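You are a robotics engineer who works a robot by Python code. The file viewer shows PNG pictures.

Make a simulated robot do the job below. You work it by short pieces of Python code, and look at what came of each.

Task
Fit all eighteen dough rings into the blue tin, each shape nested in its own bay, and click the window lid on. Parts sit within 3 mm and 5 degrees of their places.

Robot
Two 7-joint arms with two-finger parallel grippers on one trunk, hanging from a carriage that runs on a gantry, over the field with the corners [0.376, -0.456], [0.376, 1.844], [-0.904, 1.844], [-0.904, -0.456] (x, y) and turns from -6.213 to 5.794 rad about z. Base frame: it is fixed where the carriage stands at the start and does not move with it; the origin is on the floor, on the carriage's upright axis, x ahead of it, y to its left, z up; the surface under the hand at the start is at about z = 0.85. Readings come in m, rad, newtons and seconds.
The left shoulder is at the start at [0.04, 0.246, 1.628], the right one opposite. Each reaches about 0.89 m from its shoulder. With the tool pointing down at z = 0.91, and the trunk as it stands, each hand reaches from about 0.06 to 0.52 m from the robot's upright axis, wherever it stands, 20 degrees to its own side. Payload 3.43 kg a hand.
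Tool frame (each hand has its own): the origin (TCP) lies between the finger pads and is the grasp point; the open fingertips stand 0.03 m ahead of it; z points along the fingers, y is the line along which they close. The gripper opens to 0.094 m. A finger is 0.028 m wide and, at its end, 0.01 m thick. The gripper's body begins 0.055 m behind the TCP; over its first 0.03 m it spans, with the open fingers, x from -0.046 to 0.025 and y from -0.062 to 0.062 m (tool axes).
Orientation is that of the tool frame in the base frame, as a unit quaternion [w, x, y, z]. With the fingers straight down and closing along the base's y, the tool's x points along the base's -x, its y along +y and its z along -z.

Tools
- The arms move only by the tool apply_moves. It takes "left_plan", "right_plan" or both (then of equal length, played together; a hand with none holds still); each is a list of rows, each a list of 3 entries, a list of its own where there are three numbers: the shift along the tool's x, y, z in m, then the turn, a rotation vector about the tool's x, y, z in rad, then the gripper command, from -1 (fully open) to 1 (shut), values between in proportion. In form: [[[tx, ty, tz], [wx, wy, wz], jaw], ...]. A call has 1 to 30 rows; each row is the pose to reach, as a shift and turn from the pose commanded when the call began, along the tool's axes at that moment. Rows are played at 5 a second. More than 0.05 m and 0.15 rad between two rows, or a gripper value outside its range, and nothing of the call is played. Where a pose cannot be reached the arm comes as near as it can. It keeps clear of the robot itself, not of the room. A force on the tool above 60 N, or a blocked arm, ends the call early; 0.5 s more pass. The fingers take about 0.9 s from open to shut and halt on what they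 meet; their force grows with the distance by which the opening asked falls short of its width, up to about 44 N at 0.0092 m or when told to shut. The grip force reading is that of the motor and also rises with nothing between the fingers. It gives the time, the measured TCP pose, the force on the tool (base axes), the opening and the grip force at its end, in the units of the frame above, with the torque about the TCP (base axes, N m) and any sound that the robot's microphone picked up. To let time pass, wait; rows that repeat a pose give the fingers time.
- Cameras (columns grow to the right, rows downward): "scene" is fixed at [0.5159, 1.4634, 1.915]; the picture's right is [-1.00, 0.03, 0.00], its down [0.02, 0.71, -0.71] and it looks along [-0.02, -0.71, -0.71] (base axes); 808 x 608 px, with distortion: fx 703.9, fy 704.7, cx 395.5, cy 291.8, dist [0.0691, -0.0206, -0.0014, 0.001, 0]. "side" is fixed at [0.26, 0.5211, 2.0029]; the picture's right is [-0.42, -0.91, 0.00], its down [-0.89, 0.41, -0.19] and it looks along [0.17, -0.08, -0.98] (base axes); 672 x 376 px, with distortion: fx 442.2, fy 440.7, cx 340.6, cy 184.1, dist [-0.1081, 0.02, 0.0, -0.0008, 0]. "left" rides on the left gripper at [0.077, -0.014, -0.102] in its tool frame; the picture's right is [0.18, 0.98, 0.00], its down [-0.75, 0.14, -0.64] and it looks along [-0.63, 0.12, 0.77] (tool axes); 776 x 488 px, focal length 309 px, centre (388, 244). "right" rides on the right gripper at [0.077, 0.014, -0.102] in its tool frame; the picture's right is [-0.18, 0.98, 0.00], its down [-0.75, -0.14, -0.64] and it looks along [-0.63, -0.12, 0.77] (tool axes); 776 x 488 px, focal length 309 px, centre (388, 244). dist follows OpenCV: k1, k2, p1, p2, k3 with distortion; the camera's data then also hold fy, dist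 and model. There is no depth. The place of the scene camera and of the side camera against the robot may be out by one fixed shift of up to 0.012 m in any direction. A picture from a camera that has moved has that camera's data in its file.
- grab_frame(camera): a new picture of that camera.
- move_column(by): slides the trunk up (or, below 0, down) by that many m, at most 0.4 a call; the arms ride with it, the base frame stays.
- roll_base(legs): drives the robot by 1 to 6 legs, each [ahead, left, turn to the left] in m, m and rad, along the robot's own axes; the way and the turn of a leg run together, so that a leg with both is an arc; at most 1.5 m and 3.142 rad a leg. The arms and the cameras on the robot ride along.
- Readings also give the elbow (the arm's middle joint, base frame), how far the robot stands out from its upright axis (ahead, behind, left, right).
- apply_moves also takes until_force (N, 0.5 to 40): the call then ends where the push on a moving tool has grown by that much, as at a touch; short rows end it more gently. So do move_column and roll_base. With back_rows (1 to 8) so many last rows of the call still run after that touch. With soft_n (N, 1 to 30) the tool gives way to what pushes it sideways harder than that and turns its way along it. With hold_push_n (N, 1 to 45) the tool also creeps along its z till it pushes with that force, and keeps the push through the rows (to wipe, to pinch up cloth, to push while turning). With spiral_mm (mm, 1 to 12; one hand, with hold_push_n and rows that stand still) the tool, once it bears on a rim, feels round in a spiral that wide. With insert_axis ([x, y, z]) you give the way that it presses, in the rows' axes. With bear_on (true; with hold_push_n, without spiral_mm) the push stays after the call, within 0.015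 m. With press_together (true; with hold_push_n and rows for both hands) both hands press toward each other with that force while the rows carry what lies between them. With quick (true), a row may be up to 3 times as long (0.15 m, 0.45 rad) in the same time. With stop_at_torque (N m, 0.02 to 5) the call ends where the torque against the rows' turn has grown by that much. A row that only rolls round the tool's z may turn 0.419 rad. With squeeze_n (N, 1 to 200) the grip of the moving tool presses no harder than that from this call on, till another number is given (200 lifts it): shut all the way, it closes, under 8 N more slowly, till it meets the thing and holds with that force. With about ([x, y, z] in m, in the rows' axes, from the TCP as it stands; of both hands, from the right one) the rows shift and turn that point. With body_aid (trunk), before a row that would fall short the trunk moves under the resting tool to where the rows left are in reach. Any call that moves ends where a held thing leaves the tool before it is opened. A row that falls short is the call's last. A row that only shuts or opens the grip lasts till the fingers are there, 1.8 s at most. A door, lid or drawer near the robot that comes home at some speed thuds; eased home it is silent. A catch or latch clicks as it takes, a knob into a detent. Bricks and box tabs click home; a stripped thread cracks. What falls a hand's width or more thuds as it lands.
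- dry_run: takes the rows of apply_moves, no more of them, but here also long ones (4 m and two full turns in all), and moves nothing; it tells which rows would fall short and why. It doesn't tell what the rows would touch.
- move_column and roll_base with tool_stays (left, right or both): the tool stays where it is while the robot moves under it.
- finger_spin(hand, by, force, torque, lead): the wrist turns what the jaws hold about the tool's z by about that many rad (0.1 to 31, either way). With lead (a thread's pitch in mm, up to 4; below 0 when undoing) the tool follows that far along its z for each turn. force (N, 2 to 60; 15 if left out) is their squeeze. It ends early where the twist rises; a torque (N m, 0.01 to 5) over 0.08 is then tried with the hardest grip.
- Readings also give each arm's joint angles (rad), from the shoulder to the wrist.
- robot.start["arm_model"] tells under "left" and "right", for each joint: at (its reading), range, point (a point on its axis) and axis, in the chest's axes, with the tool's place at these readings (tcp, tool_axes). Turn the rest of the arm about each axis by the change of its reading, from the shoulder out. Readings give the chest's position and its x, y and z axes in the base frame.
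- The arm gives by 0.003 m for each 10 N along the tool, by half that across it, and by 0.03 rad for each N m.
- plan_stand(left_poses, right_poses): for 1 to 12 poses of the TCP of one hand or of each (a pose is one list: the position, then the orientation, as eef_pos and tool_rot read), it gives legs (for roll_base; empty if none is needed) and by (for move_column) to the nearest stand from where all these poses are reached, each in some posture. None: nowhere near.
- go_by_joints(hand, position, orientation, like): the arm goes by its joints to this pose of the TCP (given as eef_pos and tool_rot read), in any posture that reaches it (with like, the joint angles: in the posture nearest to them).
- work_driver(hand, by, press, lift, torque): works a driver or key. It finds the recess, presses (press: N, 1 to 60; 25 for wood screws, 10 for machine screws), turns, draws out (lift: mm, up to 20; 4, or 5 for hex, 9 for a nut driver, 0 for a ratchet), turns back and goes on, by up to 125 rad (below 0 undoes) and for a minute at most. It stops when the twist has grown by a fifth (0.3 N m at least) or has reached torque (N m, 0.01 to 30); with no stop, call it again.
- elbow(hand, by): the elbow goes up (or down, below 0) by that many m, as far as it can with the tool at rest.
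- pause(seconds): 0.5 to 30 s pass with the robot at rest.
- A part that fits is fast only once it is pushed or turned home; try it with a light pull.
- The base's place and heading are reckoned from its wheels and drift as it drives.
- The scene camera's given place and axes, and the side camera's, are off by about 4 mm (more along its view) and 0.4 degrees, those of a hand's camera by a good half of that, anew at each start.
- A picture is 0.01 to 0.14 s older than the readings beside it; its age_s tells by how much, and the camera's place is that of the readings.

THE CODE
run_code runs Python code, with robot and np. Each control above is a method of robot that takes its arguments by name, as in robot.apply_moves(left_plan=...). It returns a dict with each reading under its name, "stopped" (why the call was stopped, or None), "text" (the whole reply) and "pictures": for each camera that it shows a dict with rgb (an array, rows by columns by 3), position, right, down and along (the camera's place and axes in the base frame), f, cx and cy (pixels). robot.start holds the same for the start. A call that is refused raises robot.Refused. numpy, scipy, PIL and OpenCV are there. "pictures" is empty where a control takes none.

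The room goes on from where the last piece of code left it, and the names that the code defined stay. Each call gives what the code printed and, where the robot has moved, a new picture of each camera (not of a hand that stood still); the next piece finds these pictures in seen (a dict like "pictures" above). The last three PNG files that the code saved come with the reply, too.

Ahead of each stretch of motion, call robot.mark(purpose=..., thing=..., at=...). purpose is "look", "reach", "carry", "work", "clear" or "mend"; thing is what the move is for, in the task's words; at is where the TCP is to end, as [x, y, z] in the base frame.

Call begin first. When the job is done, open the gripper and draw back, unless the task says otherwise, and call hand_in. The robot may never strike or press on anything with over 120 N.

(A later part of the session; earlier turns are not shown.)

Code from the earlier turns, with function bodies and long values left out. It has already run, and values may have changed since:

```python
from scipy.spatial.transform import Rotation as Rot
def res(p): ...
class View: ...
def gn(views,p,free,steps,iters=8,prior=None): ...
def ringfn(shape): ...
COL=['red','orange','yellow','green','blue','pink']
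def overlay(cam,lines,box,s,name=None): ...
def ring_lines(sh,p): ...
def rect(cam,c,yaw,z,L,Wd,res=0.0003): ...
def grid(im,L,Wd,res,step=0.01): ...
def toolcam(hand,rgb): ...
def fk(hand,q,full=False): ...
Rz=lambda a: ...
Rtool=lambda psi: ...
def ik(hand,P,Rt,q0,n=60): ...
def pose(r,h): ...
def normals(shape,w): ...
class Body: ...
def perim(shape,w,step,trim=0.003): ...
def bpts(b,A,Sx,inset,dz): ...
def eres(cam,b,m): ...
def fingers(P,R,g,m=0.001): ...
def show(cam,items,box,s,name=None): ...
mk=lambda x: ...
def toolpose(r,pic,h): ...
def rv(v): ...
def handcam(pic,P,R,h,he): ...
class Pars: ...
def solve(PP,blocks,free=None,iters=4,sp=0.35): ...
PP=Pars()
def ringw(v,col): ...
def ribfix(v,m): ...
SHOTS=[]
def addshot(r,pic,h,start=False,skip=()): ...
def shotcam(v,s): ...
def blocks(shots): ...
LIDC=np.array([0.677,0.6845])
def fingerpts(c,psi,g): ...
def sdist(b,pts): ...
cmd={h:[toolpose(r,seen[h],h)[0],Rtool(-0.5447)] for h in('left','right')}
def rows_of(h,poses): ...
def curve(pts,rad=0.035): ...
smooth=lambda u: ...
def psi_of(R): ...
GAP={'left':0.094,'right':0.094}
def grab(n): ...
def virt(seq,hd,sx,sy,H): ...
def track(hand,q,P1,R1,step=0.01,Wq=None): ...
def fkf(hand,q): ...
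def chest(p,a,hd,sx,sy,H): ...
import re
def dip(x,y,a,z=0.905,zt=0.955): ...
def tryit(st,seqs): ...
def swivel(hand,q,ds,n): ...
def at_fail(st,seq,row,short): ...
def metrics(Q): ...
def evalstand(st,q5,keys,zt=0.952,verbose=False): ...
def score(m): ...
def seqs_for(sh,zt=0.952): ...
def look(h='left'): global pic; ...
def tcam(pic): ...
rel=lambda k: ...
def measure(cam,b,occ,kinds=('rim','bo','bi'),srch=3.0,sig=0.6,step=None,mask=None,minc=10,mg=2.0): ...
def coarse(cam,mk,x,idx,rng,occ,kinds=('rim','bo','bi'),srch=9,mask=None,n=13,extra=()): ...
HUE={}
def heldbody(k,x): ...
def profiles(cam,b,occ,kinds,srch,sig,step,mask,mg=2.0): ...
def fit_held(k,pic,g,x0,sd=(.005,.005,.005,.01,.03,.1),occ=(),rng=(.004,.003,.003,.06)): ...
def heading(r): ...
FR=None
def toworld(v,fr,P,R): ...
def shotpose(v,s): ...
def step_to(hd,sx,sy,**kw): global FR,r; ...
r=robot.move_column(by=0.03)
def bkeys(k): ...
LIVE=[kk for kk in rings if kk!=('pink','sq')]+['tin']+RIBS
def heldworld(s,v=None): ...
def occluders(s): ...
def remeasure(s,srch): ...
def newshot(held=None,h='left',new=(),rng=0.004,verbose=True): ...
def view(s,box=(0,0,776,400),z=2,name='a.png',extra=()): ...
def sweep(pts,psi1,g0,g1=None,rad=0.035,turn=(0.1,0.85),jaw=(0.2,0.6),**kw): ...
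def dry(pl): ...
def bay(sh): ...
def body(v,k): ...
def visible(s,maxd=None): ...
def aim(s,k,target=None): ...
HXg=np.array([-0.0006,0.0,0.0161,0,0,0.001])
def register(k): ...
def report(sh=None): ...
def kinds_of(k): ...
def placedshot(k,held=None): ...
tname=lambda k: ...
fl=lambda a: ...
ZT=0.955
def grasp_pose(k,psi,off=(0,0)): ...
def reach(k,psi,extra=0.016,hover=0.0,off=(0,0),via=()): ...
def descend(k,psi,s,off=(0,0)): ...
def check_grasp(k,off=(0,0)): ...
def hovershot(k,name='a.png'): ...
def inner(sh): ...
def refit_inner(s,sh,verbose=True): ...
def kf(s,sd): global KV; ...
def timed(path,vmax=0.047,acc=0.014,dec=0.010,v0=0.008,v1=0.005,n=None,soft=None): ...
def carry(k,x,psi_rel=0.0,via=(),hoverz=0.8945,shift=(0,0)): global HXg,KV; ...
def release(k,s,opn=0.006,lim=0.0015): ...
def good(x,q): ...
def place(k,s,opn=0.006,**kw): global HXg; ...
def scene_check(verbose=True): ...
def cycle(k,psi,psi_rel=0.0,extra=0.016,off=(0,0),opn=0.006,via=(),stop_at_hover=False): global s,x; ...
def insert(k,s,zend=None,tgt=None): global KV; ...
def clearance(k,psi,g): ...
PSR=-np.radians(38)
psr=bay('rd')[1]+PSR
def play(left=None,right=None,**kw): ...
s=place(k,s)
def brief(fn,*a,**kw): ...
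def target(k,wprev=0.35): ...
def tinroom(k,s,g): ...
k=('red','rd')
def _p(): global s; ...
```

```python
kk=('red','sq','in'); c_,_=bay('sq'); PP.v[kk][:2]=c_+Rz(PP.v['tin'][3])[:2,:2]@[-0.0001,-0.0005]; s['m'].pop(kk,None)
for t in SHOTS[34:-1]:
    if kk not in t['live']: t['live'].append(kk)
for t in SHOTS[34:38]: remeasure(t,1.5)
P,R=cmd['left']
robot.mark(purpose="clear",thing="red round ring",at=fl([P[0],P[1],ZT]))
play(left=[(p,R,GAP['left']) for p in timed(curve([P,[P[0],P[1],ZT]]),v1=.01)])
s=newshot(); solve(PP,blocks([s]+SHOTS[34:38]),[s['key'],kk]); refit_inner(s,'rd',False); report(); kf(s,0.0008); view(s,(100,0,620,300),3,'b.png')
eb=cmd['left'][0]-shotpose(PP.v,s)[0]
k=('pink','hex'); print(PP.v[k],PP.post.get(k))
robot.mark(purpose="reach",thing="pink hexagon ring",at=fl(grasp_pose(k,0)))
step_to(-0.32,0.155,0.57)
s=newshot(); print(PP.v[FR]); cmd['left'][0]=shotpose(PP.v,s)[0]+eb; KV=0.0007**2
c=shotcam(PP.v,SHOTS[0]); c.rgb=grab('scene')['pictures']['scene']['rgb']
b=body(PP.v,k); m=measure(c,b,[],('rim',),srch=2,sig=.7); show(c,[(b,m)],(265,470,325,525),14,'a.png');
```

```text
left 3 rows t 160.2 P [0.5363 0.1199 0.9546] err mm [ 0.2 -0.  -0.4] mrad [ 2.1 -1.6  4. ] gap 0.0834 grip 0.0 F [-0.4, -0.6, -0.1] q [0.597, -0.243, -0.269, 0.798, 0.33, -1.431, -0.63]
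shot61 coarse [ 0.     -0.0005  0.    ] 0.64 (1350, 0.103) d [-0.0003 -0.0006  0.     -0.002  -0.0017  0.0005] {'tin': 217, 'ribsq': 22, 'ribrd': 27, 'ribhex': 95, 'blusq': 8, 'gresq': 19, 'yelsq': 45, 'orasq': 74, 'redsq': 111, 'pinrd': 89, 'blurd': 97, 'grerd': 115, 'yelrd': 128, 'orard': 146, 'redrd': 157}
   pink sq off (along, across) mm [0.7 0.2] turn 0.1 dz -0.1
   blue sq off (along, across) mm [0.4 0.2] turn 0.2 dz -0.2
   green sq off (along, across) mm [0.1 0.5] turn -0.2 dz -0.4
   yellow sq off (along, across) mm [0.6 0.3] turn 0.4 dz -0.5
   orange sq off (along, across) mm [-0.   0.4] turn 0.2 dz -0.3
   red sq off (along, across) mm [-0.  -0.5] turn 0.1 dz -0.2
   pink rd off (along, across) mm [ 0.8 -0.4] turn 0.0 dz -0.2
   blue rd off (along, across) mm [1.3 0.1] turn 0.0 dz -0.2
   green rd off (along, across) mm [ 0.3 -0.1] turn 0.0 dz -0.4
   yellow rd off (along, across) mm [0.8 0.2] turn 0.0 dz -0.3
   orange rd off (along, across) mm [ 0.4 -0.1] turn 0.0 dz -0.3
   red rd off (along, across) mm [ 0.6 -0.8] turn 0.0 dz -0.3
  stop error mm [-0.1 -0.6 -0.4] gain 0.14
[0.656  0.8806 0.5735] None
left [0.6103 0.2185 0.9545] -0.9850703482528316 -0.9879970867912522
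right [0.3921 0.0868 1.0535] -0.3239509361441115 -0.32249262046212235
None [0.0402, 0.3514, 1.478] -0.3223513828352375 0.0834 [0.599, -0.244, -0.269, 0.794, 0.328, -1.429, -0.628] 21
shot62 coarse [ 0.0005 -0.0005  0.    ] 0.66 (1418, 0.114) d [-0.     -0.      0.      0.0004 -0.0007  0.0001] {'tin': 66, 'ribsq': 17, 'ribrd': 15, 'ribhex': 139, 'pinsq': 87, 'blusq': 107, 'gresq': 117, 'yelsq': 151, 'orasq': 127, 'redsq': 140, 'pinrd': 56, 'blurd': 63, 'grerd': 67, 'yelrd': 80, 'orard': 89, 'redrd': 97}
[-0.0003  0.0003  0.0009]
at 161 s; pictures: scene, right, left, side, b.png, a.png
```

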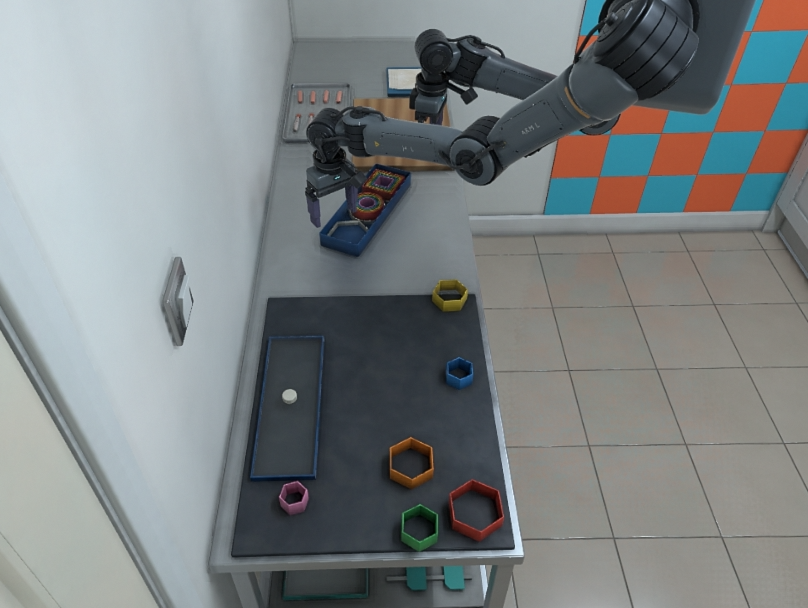

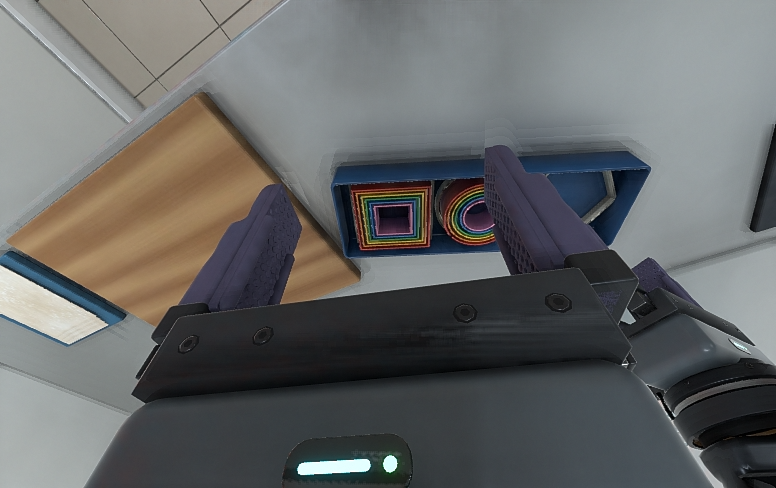

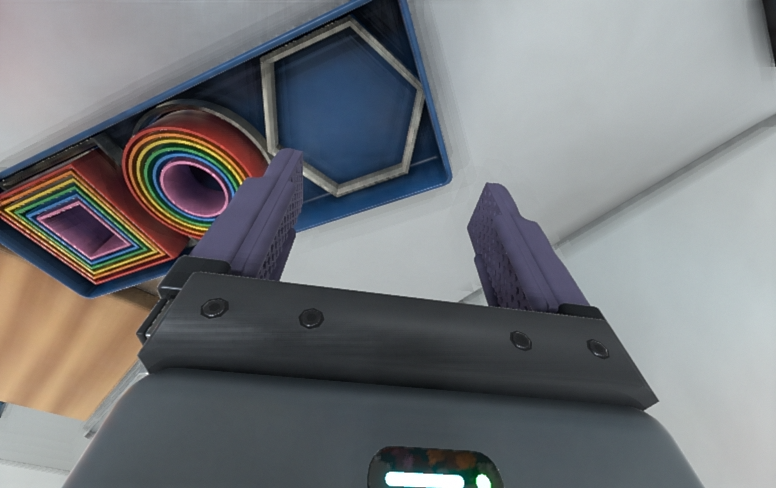

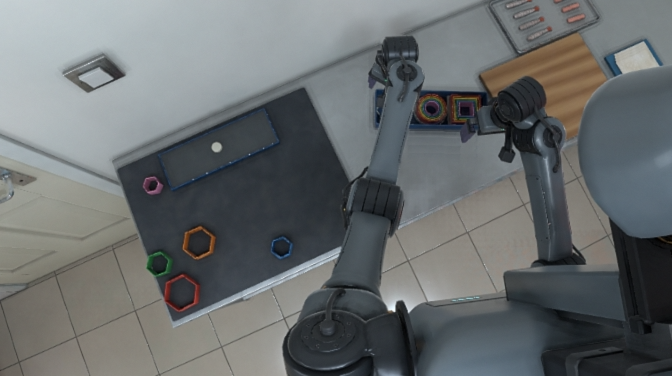

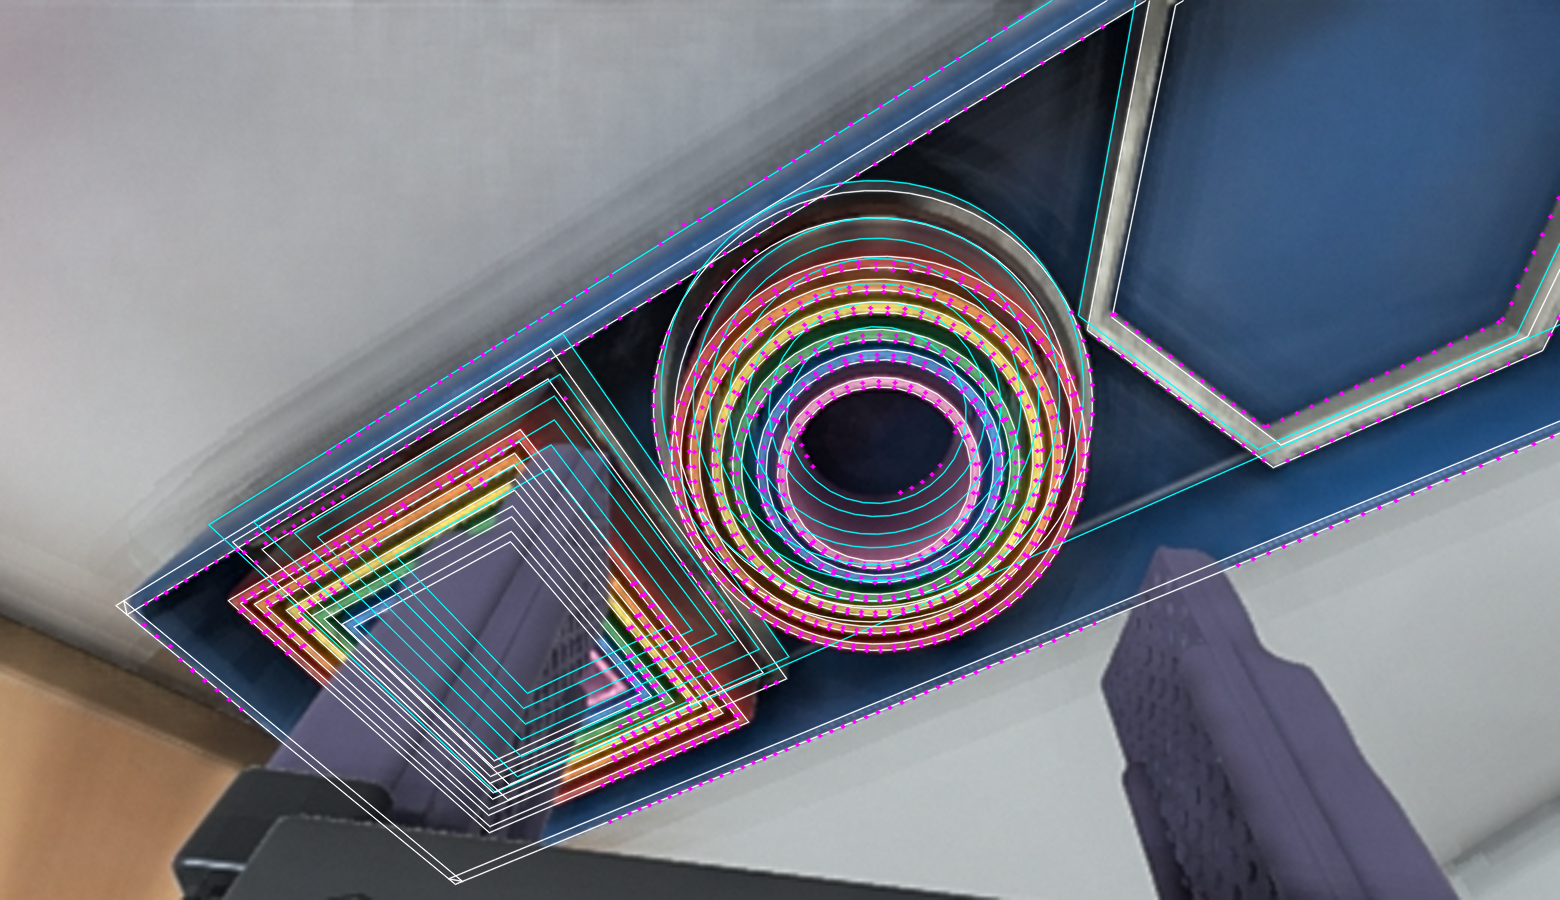

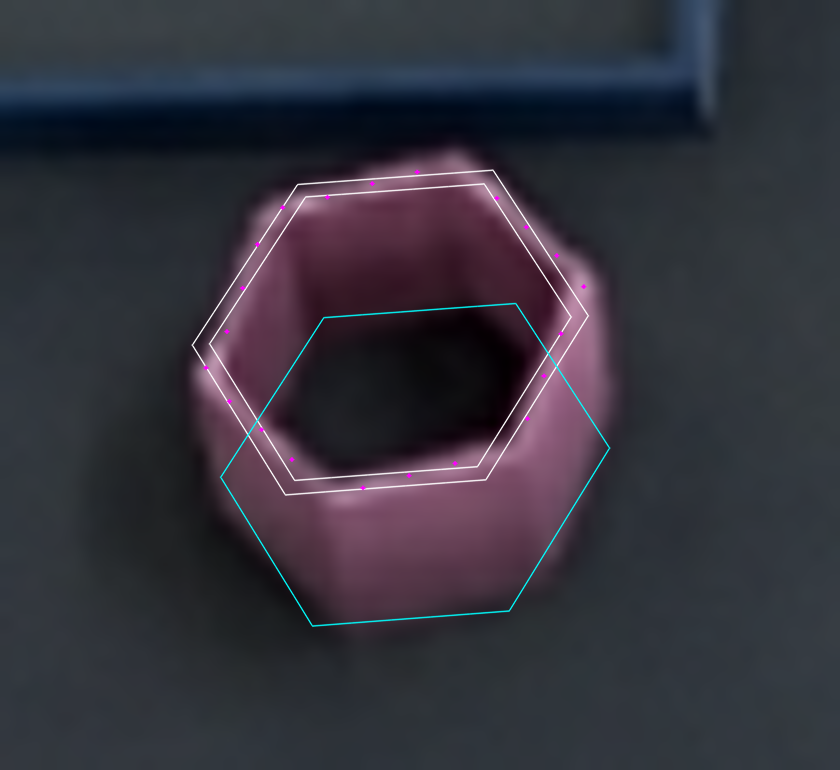

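```python
for t in SHOTS: t['m'].pop(k,None)
PP.v[k][2]=np.radians(44); PP.mu[k]=PP.v[k].copy()
for sr in(2,1.5):
    m=measure(c,body(PP.v,k),[],('rim',),srch=sr,sig=.7); q=solve(PP,[([k],lambda v:eres(c,body(v,k),m))],[k])
print(PP.v[k],np.degrees(PP.v[k][2]),q); SHOTS[0]['m'][k]=m
PSH=-np.pi/6
def hexpsi(k,near=-0.97):
    a=PP.v[k][2]+np.pi/6; return a+np.round((near-a)/(np.pi/3))*np.pi/3
for c_ in COL[::-1]: print(c_,np.degrees(hexpsi((c_,'hex'))).round(1),clearance((c_,'hex'),hexpsi((c_,'hex')),min(.094,ringw(PP.v,c_)+.016)))
def scene_check(verbose=True):
    t=dict(SHOTS[0]); c=shotcam(PP.v,t); c.rgb=grab('scene')['pictures']['scene']['rgb']; bad=[]
    for kk in LIVE:
        if kk!='tin' and len(kk)==2 and kk[0] in HUE:
            b=body(PP.v,kk); m=measure(c,b,[],('rim',),srch=1.5,sig=.7); n0=len(perim(b.shape,b.w,max(.003,2.5*np.linalg.norm(c.pos-b.c)/c.f),max(.003,2*np.linalg.norm(c.pos-b.c)/c.f))[0])
            e=np.median(np.abs(eres(c,b,m))/m[:,8]) if len(m) else 9
            if len(m)<0.5*n0 or e>0.4: bad.append((kk,len(m),n0,round(float(e),2)))
    if verbose: print('scene check, doubtful:',bad)
    return [b[0] for b in bad]
brief(cycle,k,hexpsi(k),psi_rel=PSH,stop_at_hover=True)
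```

```text
[0.6555 0.8802 0.7857] 45.0187360523188 (23, 0.065)
pink -45.0 99.0
blue -32.8 99.0
green -34.2 14.3
yellow -56.8 99.0
orange -31.0 38.6
red -27.7 25.7
scene check, doubtful: []
left 18 rows t 165.6 P [0.6535 0.8815 0.9082] err mm [-2.   1.3  2.2] mrad [-0.5  3.   7.9] gap 0.0557 grip 0.1 F [-0.8, 0.3, 0.6] q [0.572, 0.59, 0.681, 0.387, -0.054, -1.185, -1.276]
vision err mm [-1.3  0.2  1.9] ring samples 62 ring res 0.09
between fingers [-0.001   0.0008  0.0178 -0.0013  0.0005  1.5741] (0.79, 139, 0.126) expected [-0.0024  0.0005  0.0182]
left 22 rows t 170.9 P [0.5785 0.2106 0.9421] err mm [ 0.2  0.4 -0.2] mrad [4.3 0.6 4.9] gap 0.0394 grip 17.3 F [0.6, -0.2, -0.9] q [0.511, -0.241, -0.337, 0.892, 0.332, -1.447, -0.564]
in hand [-0.001   0.      0.0184 -0.0008 -0.0042  1.5657] (0.65, 90, 0.144) was [-0.001   0.0178]
vision err [-0.  -0.2 -0.3] aim mm [-0.   0.1  0. ] deg -0.24 bottom 0.8943
  stop error mm [-0.  -0.2 -0.2] gain 0.31
waiting at the hover
at 171 s; pictures: scene, left, side, a.png
```

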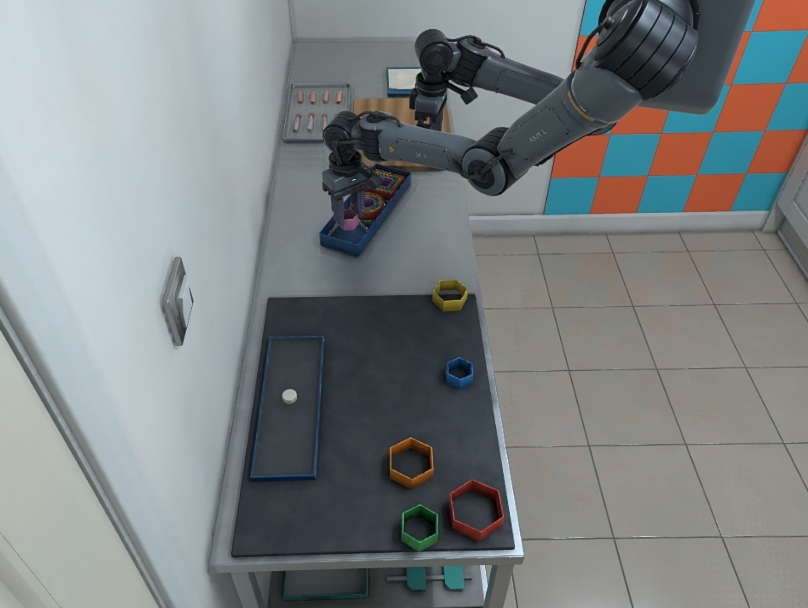

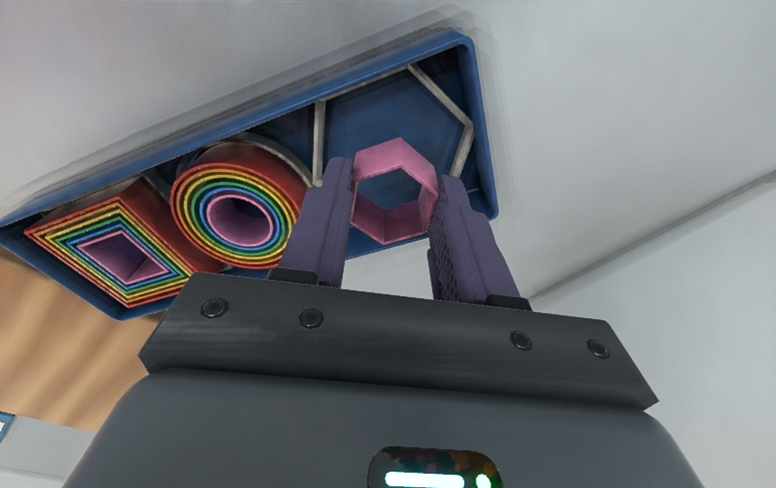

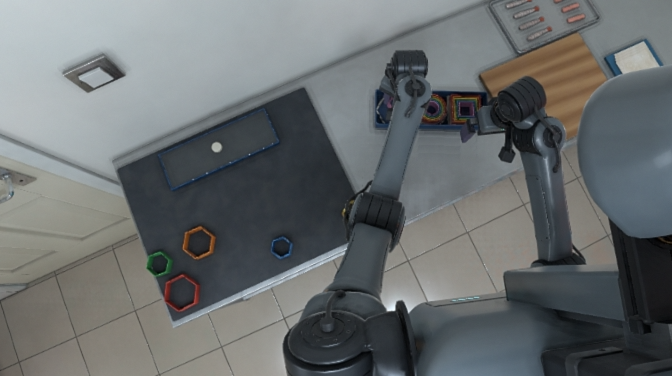

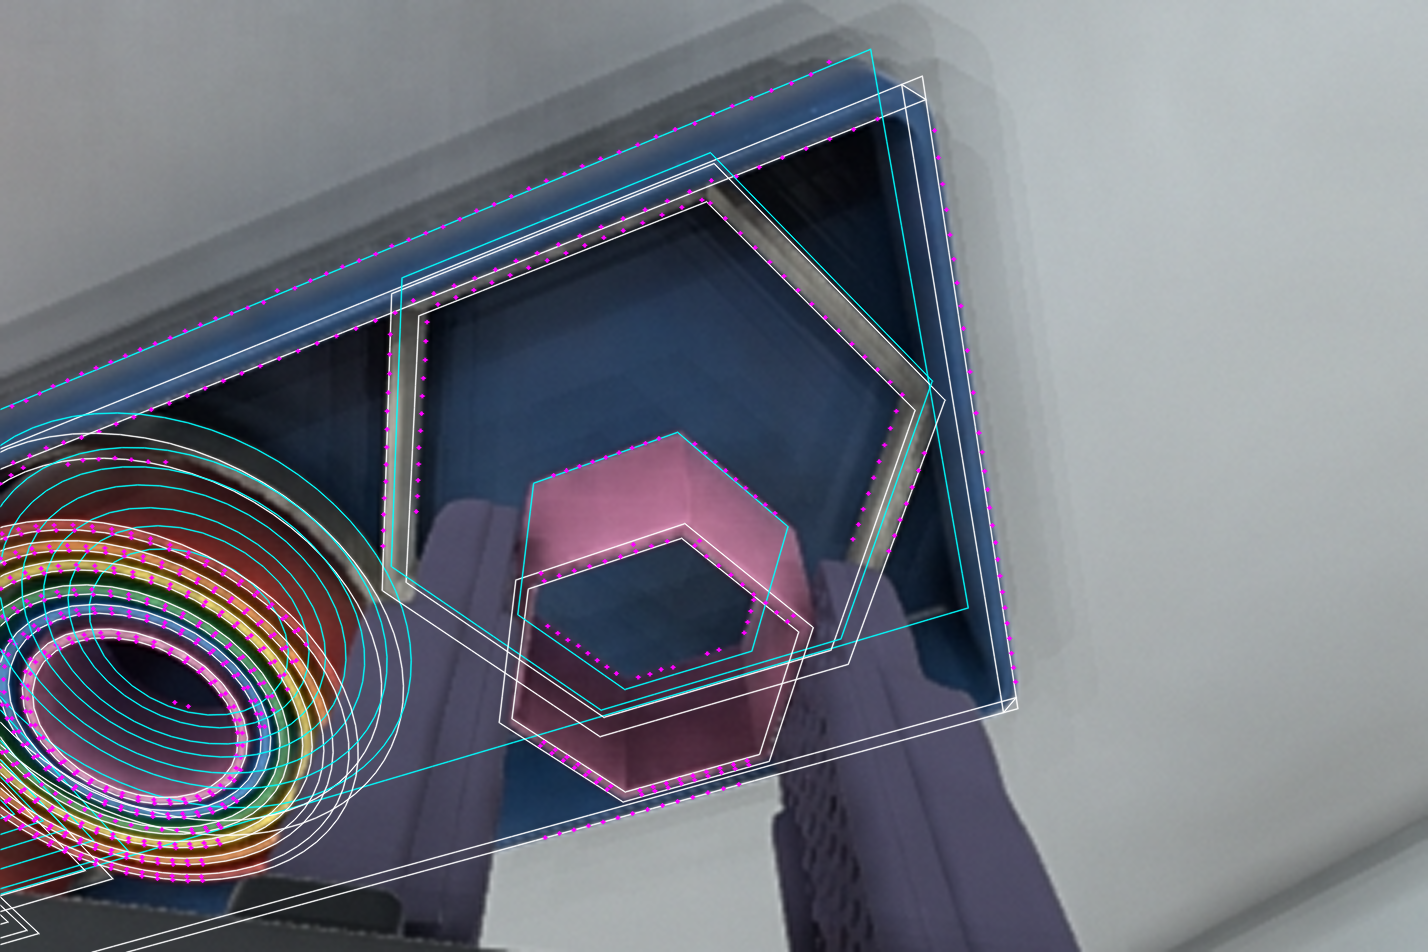

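```python
def _p(**kw):
    global s
    s=place(k,s,**kw)
brief(_p)
```

```text
left 9 rows t 173.1 P [0.5787 0.2099 0.9069] err mm [ 0.4 -0.2  0.2] mrad [ 3.5 -0.4  3.8] gap 0.0394 grip 17.5 F [0.0, 0.0, -0.6] q [0.553, -0.265, -0.284, 0.717, 0.284, -1.312, -0.539]
in hand [-0.0012  0.0002  0.0187 -0.0029 -0.0003  1.569 ] (0.61, 79, 0.075) was [-0.001   0.0178]
vision err [-0.1 -1.2  0.2] aim mm [0.1 1.3 0. ] deg -0.25 bottom 0.8591
  stop error mm [-0.1 -1.2  0.3] gain 0.51
before letting go: off [0.1 1.3 0. ] above floor 0.3
left 1 rows t 173.8 P [0.5786 0.2099 0.9068] err mm [0.4 0.4 0.1] mrad [ 3.5 -0.4  3.8] gap 0.0444 grip 0.2 F [-0.4, -0.9, -0.2] q [0.553, -0.265, -0.284, 0.717, 0.284, -1.312, -0.539]
   pink hex off (along, across) mm [-1.1 -0.5] turn 0.2 dz -0.2
at 174 s; pictures: scene, left, side, a.png
```

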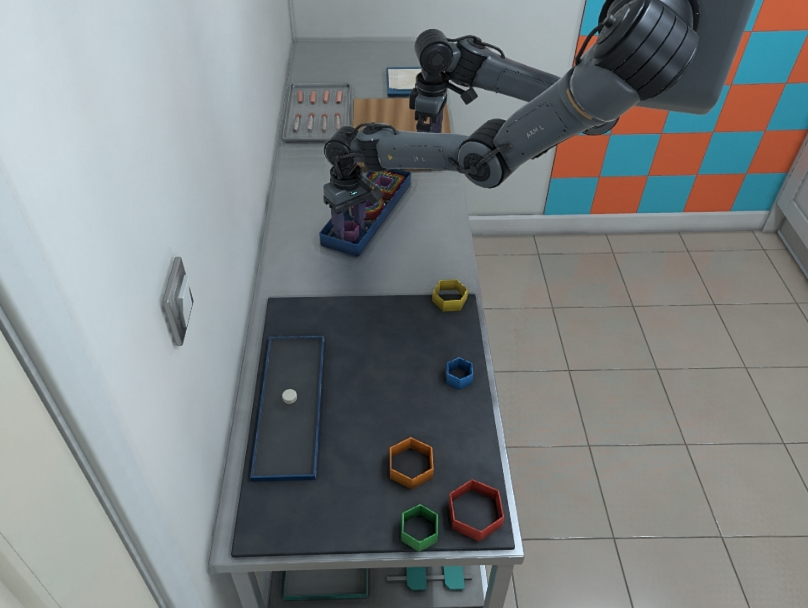

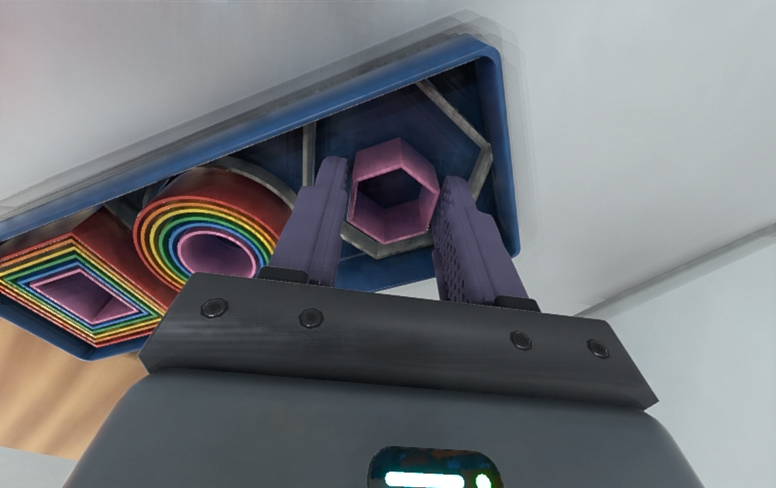

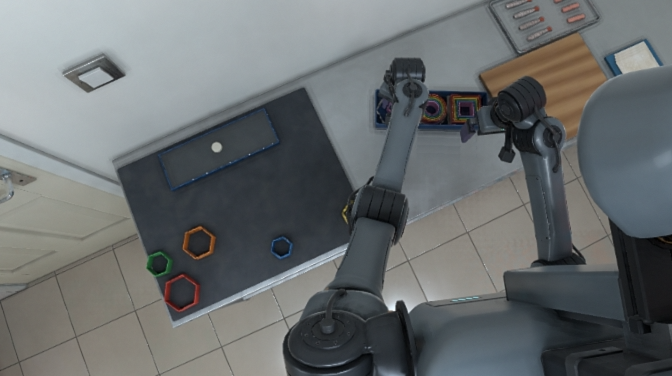

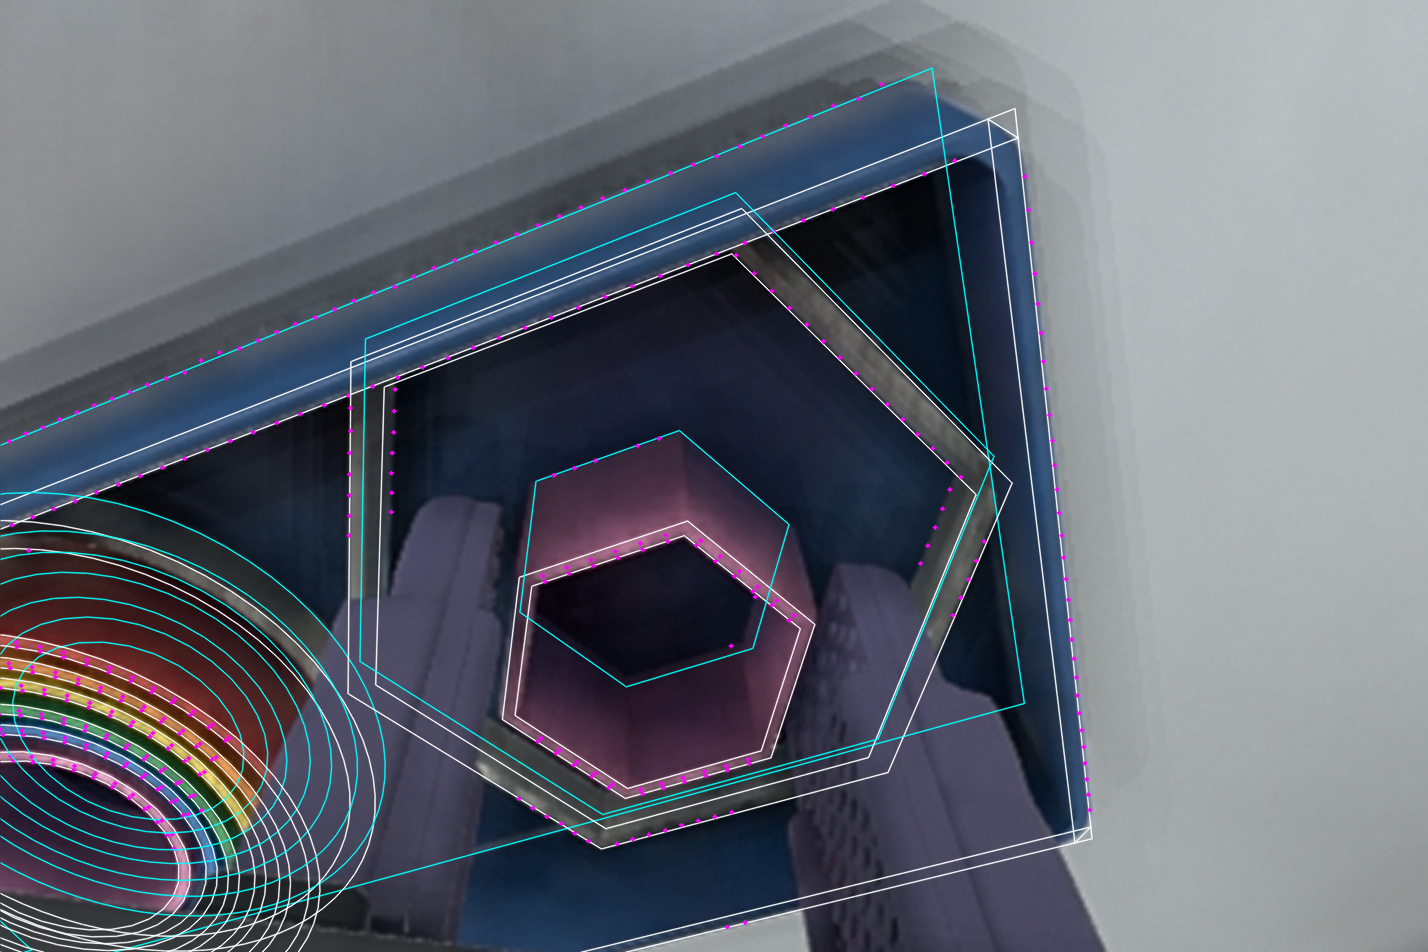

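```python
cmd['left'][1]=rv([0.001,0.0,0.002])@cmd['left'][1]
k=('blue','hex'); brief(cycle,k,hexpsi(k),psi_rel=PSH)
```

```text
scene check, doubtful: []

Traceback (most recent call last):
  File "code57", line 6, in brief
    with contextlib.redirect_stdout(buf): fn(*a,**kw)
                                          ~~^^^^^^^^^
  File "code49", line 14, in cycle
    s=reach(k,psi,extra=extra,off=off,via=via)
  File "code41", line 12, in reach
    pl=sweep(pts,psi,GAP['left'],g1,rad=rad,jaw=(0.1,0.5)); dry(pl)
                                                            ~~~^^^^
  File "code34", line 83, in dry
    if 'fall short' in t: raise RuntimeError(t)
                          ^^^^^^^^^^^^^^^^^^^^^
RuntimeError: left hand would fall short: row 15 (row 15: the arm would meet the robot's body; short by 0.009 m and 0.0 rad; another posture of the arm reaches the last pose; with body_aid the robot looks for a place from which the rows are in reach)
at 174 s; pictures: scene, side
```

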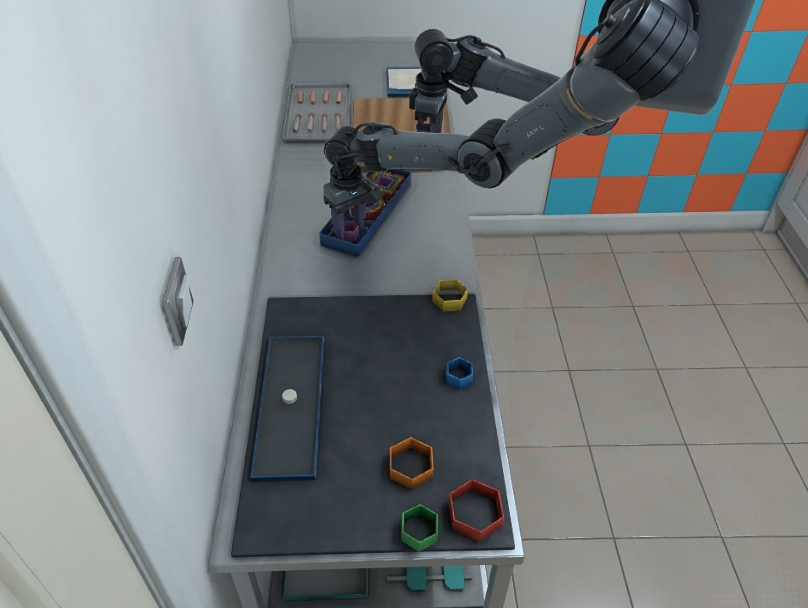

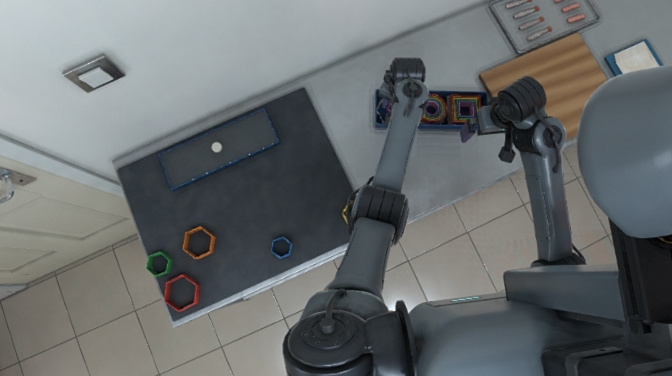

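```python
def roundtrip(k,psi,via=(),off=(0,0),psi_rel=PSH):
    G=grasp_pose(k,psi,off); keep=[cmd['left'][0].copy(),cmd['left'][1].copy()]; P=keep[0]
    a=sweep([[P[0],P[1],ZT]]+[[v[0],v[1],ZT] for v in via]+[[G[0],G[1],ZT],G],psi,.06,rad=[0.024]+[.06]*len(via)+[0.02])
    cmd['left']=[G,Rtool(psi)]; c_,pb=bay(k[1])
    b=sweep([[G[0],G[1],.963]]+[[v[0],v[1],.963] for v in via[::-1]]+[[c_[0],c_[1],.963],[c_[0],c_[1],.905]],pb+psi_rel,.06,rad=[0.022]+[.06]*len(via)+[0.012],turn=(0.05,0.8))
    cmd['left']=keep; al=a+b; 
    while len(al)>30: al=a[:3]+a[3:-3][::2]+a[-3:]+b[:3]+b[3:-3][::2]+b[-3:]; break
    t=robot.dry_run(left_plan=rows_of('left',al))['text']; return len(a),len(al),t[:150]
p0=hexpsi(k)
for psi in(p0,p0-np.pi/3,p0+np.pi/3):
    for via in((),[(0.50,0.50)],[(0.40,0.42)]):
        print(np.degrees(psi).round(),via,roundtrip(k,psi,via))
```

```text
-33.0 () (15, 22, 'every row is in reach')
-33.0 [(0.5, 0.5)] (16, 22, 'every row is in reach')
-33.0 [(0.4, 0.42)] (16, 22, 'every row is in reach')
-93.0 () (15, 22, 'every row is in reach')
-93.0 [(0.5, 0.5)] (16, 22, 'every row is in reach')
-93.0 [(0.4, 0.42)] (16, 22, 'every row is in reach')
Traceback (most recent call last):
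  File "code67", line 13, in <module>
    print(np.degrees(psi).round(),via,roundtrip(k,psi,via))
                                      ~~~~~~~~~^^^^^^^^^^^
  File "code67", line 9, in roundtrip
    t=robot.dry_run(left_plan=rows_of('left',al))['text']; return len(a),len(al),t[:150]
      ~~~~~~~~~~~~~^^^^^^^^^^^^^^^^^^^^^^^^^^^^^^
Refused: the rows must be a list of 1 to 30 entries
at 174 s; pictures: scene, side
```

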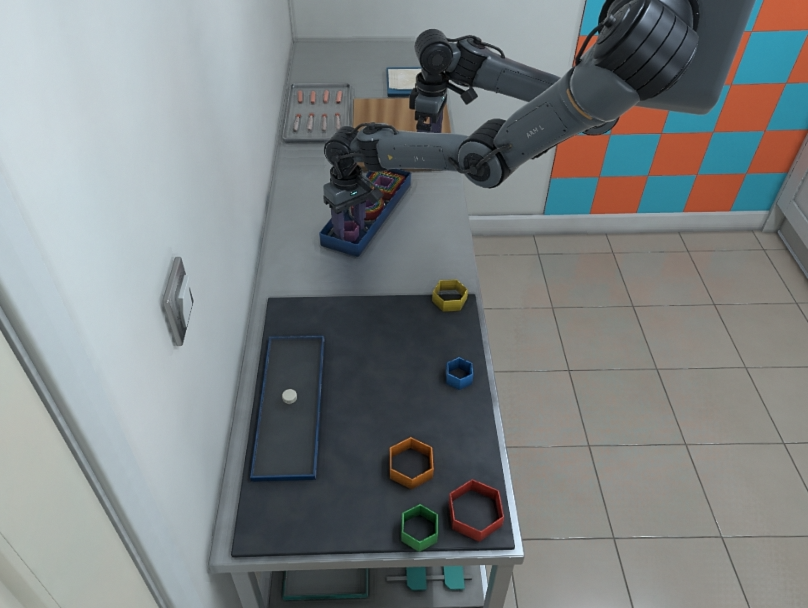

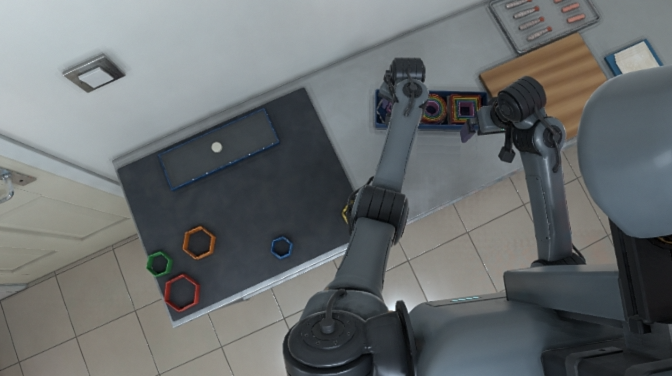

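```python
def reach_rows(k,psi,extra=0.016,hover=0.0,off=(0,0),via=(),soft=None,dG=(0,0,0)):
    G=grasp_pose(k,psi,off)+dG; P=cmd['left'][0]; g1=min(0.094,ringw(PP.v,k[0])+extra)
    pts=([[P[0],P[1],ZT]] if P[2]<0.93 else [])+[[v[0],v[1],ZT] for v in via]+[[G[0],G[1],ZT],G+[0,0,hover]]
    rad=([0.024] if P[2]<0.93 else [])+[0.08]*len(via)+[0.02]
    return sweep(pts,psi,GAP['left'],g1,rad=rad,jaw=(0.1,0.5),soft=soft),G
for psi in(p0,p0-np.pi/3):
    for via in((),[(0.50,0.50)],[(0.42,0.40)]):
        for soft in(None,0.5):
            o=[]
            for dG in((0,0,0),(-0.008,0.003,-0.005)):
                pl,_=reach_rows(k,psi,via=via,soft=soft,dG=dG); t=robot.dry_run(left_plan=rows_of('left',pl))['text']; o.append('ok' if 'fall short' not in t else t[28:48]+t[t.find('short by'):][:15])
            print(np.degrees(psi).round(),via,soft,len(pl),o)
```

```text
-33.0 () None 15 ['row 15 (row 15: the short by 0.009 ', 'row 14, 15 (row 14: short by 0.01 m']
-33.0 () 0.5 17 ['row 16, 17 (row 16: short by 0.007 ', 'row 15, 16, 17 (row short by 0.006 ']
-33.0 [(0.5, 0.5)] None 16 ['row 15, 16 (row 15: short by 0.009 ', 'row 15, 16 (row 15: short by 0.009 ']
-33.0 [(0.5, 0.5)] 0.5 17 ['row 16, 17 (row 16: short by 0.007 ', 'row 15, 16, 17 (row short by 0.007 ']
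-33.0 [(0.42, 0.4)] None 16 ['row 15 (row 15: the short by 0.01 m', 'row 15, 16 (row 15: short by 0.009 ']
-33.0 [(0.42, 0.4)] 0.5 17 ['row 16, 17 (row 16: short by 0.008 ', 'row 15, 16, 17 (row short by 0.006 ']
-93.0 () None 15 ['row 15 (row 15: the short by 0.009 ', 'row 14, 15 (row 14: short by 0.01 m']
-93.0 () 0.5 17 ['row 16, 17 (row 16: short by 0.008 ', 'row 15, 16, 17 (row short by 0.006 ']
-93.0 [(0.5, 0.5)] None 16 ['row 15, 16 (row 15: short by 0.009 ', 'row 15, 16 (row 15: short by 0.017 ']
-93.0 [(0.5, 0.5)] 0.5 17 ['row 16, 17 (row 16: short by 0.008 ', 'row 15, 16, 17 (row short by 0.007 ']
-93.0 [(0.42, 0.4)] None 16 ['row 14, 15 (row 14: short by 0.009 ', 'row 15, 16 (row 15: short by 0.018 ']
-93.0 [(0.42, 0.4)] 0.5 17 ['row 16, 17 (row 16: short by 0.008 ', 'row 15, 16, 17 (row short by 0.012 ']
at 174 s; pictures: scene, side
```

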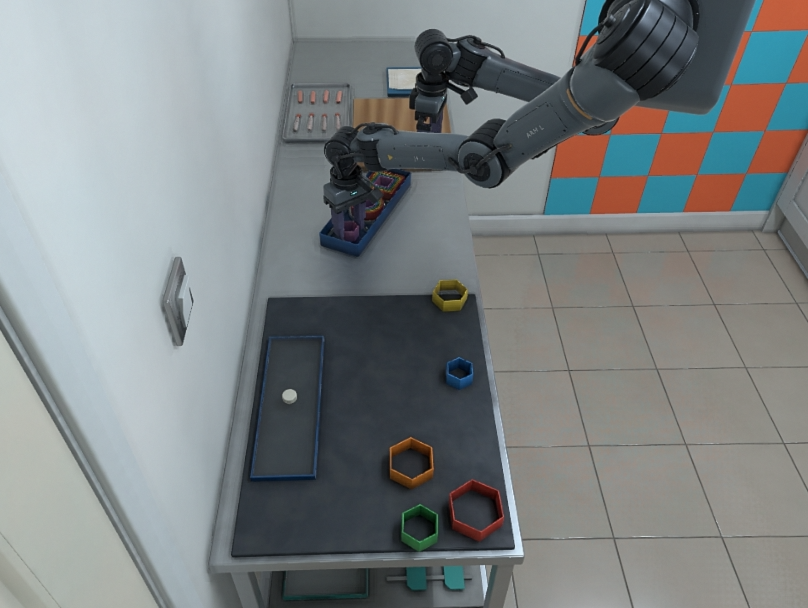

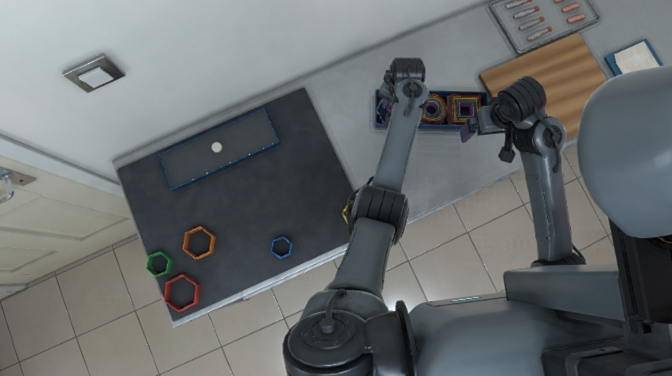

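```python
BC=np.array(r['chest position']); HD=heading(r)
def vtest(st,legs):
    """legs: list of (xy,psi,z_end); exact-like rows for each trip, from the bay and back"""
    out=[]; keep=[cmd['left'][0].copy(),cmd['left'][1].copy()]
    for (xy,psi,z),(xy2,psi2,z2) in legs:
        seq=[((keep[0][0],keep[0][1],.955),np.degrees(psi_of(keep[1])))]
        seq=[((*xy2,.96),psi2)]+[((xy2[0]+(xy[0]-xy2[0])*u,xy2[1]+(xy[1]-xy2[1])*u,.955),psi2+(psi-psi2)*u) for u in np.linspace(0,1,8)[1:]]
        seq+=[((*xy,zz),psi) for zz in(.94,.925,.915,.908,z,z-.004,.93,.962)]
        seq+=[((xy[0]+(xy2[0]-xy[0])*u,xy[1]+(xy2[1]-xy[1])*u,.962),psi+(psi2-psi)*u) for u in np.linspace(0,1,6)[1:]]
        seq+=[((*xy2,zz),psi2) for zz in np.linspace(.95,z2-.004,7)]
        t=robot.dry_run(left_plan=rows_of('left',[(keep[0]+[0,0,.05],keep[1],.06)]+virt(seq,*st)))['text']
        m=re.search(r'row (\d+): ([^;]*); short by ([\d.]+)',t); out.append('ok' if 'fall short' not in t else 'r%s %s %s'%(m.group(1),m.group(2)[-9:],m.group(3)))
    return out
hb_=(bay('hex')[0],-55.7,.905)
legs=[((PP.v[c_,'hex'][:2],np.degrees(hexpsi((c_,'hex'))),.906),hb_) for c_ in COL[4::-1]]+[((LIDC,0,.903),(PP.v['tin'][:2],-25.7,.92))]
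for st in[(-0.32,.125,.56,1.478),(-0.35,.125,.54,1.478),(-0.42,.125,.54,1.478),(-0.42,.13,.526,1.478),(-0.32,.135,.54,1.478),(-0.25,.135,.53,1.478)]:
    print(st,vtest(st,legs))
```

```text
(-0.32, 0.125, 0.56, 1.478) ['ok', 'ok', 'ok', 'ok', 'ok', 'r28 shoulder) 0.006']
(-0.35, 0.125, 0.54, 1.478) ['ok', 'ok', 'ok', 'ok', 'ok', 'ok']
(-0.42, 0.125, 0.54, 1.478) ['ok', 'ok', 'ok', 'ok', 'ok', 'ok']
(-0.42, 0.13, 0.526, 1.478) ['ok', 'ok', 'ok', 'ok', 'ok', 'ok']
(-0.32, 0.135, 0.54, 1.478) ['ok', 'ok', 'ok', 'ok', 'ok', 'ok']
(-0.25, 0.135, 0.53, 1.478) ['ok', 'ok', 'ok', 'ok', 'ok', 'ok']
at 174 s; pictures: scene, side
```

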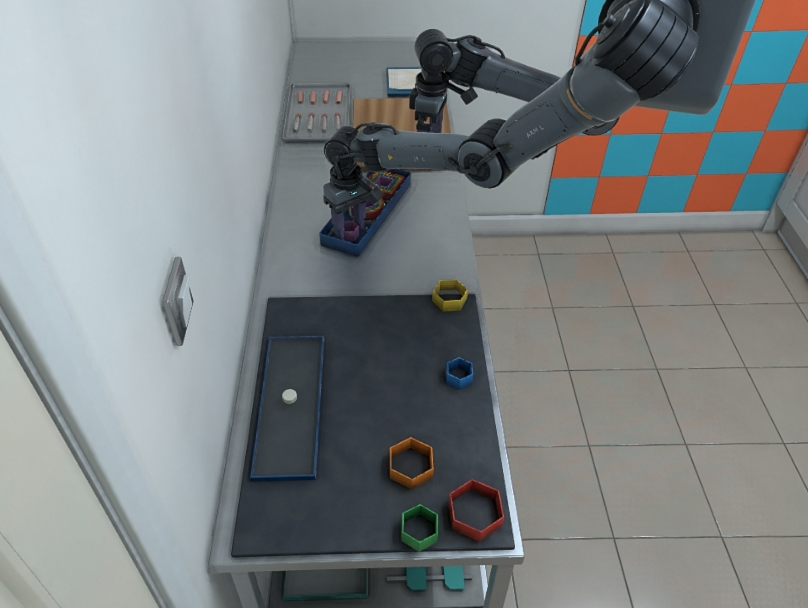

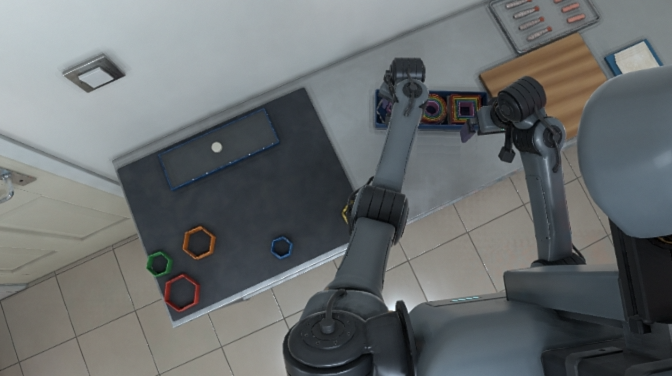

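```python
psi=hexpsi(k); pl,G=reach_rows(k,psi,hover=0.034); dry(pl)
robot.mark(purpose="reach",thing=tname(k),at=fl(G))
play(left=pl); s=newshot(); eb=cmd['left'][0]-shotpose(PP.v,s)[0]; print(eb)
step_to(-0.35,0.13,0.535,tool_stays='left')
s=newshot(); P,R=shotpose(PP.v,s); print(PP.v[FR],P,Rot.from_matrix(R@cmd['left'][1].T).as_rotvec()); view(s)
```

```text
left 15 rows t 177.9 P [0.3623 0.6322 0.941 ] err mm [-2.1 -0.3  1. ] mrad [1.2 2.5 6.7] gap 0.0626 grip 0.1 F [0.6, -0.2, -0.2] q [-0.468, -0.195, 0.365, 2.066, 0.555, -1.566, -1.213]
shot67 coarse [ 0.0015 -0.0005  0.    ] 0.79 (235, 0.145) d [ 0.0012 -0.0002  0.0003 -0.0013 -0.0002 -0.0026] {'orahex': 86, 'yelhex': 66, 'bluhex': 83}
[ 0.0009  0.0005 -0.0013]
left [0.3626 0.6326 0.9414] -0.5721349597559544 -0.5726487769162752
right [0.3532 0.0435 1.0541] -0.3469919841707916 -0.3489969079655857
None [0.0086, 0.3166, 1.4788] -0.34863430052090116 0.0626 [-0.346, -0.195, 0.538, 1.993, 0.517, -1.606, -1.311] 21
shot68 coarse [0.0005 0.     0.    ] 0.75 (231, 0.12) d [-0.     -0.      0.     -0.0009 -0.0002 -0.0002] {'orahex': 82, 'yelhex': 68, 'bluhex': 81}
[-0.0009  0.0002 -0.0015] [0.3628 0.6329 0.9414] [-0.0029  0.0032 -0.0021]
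at 180 s; pictures: scene, right, left, side, a.png
```

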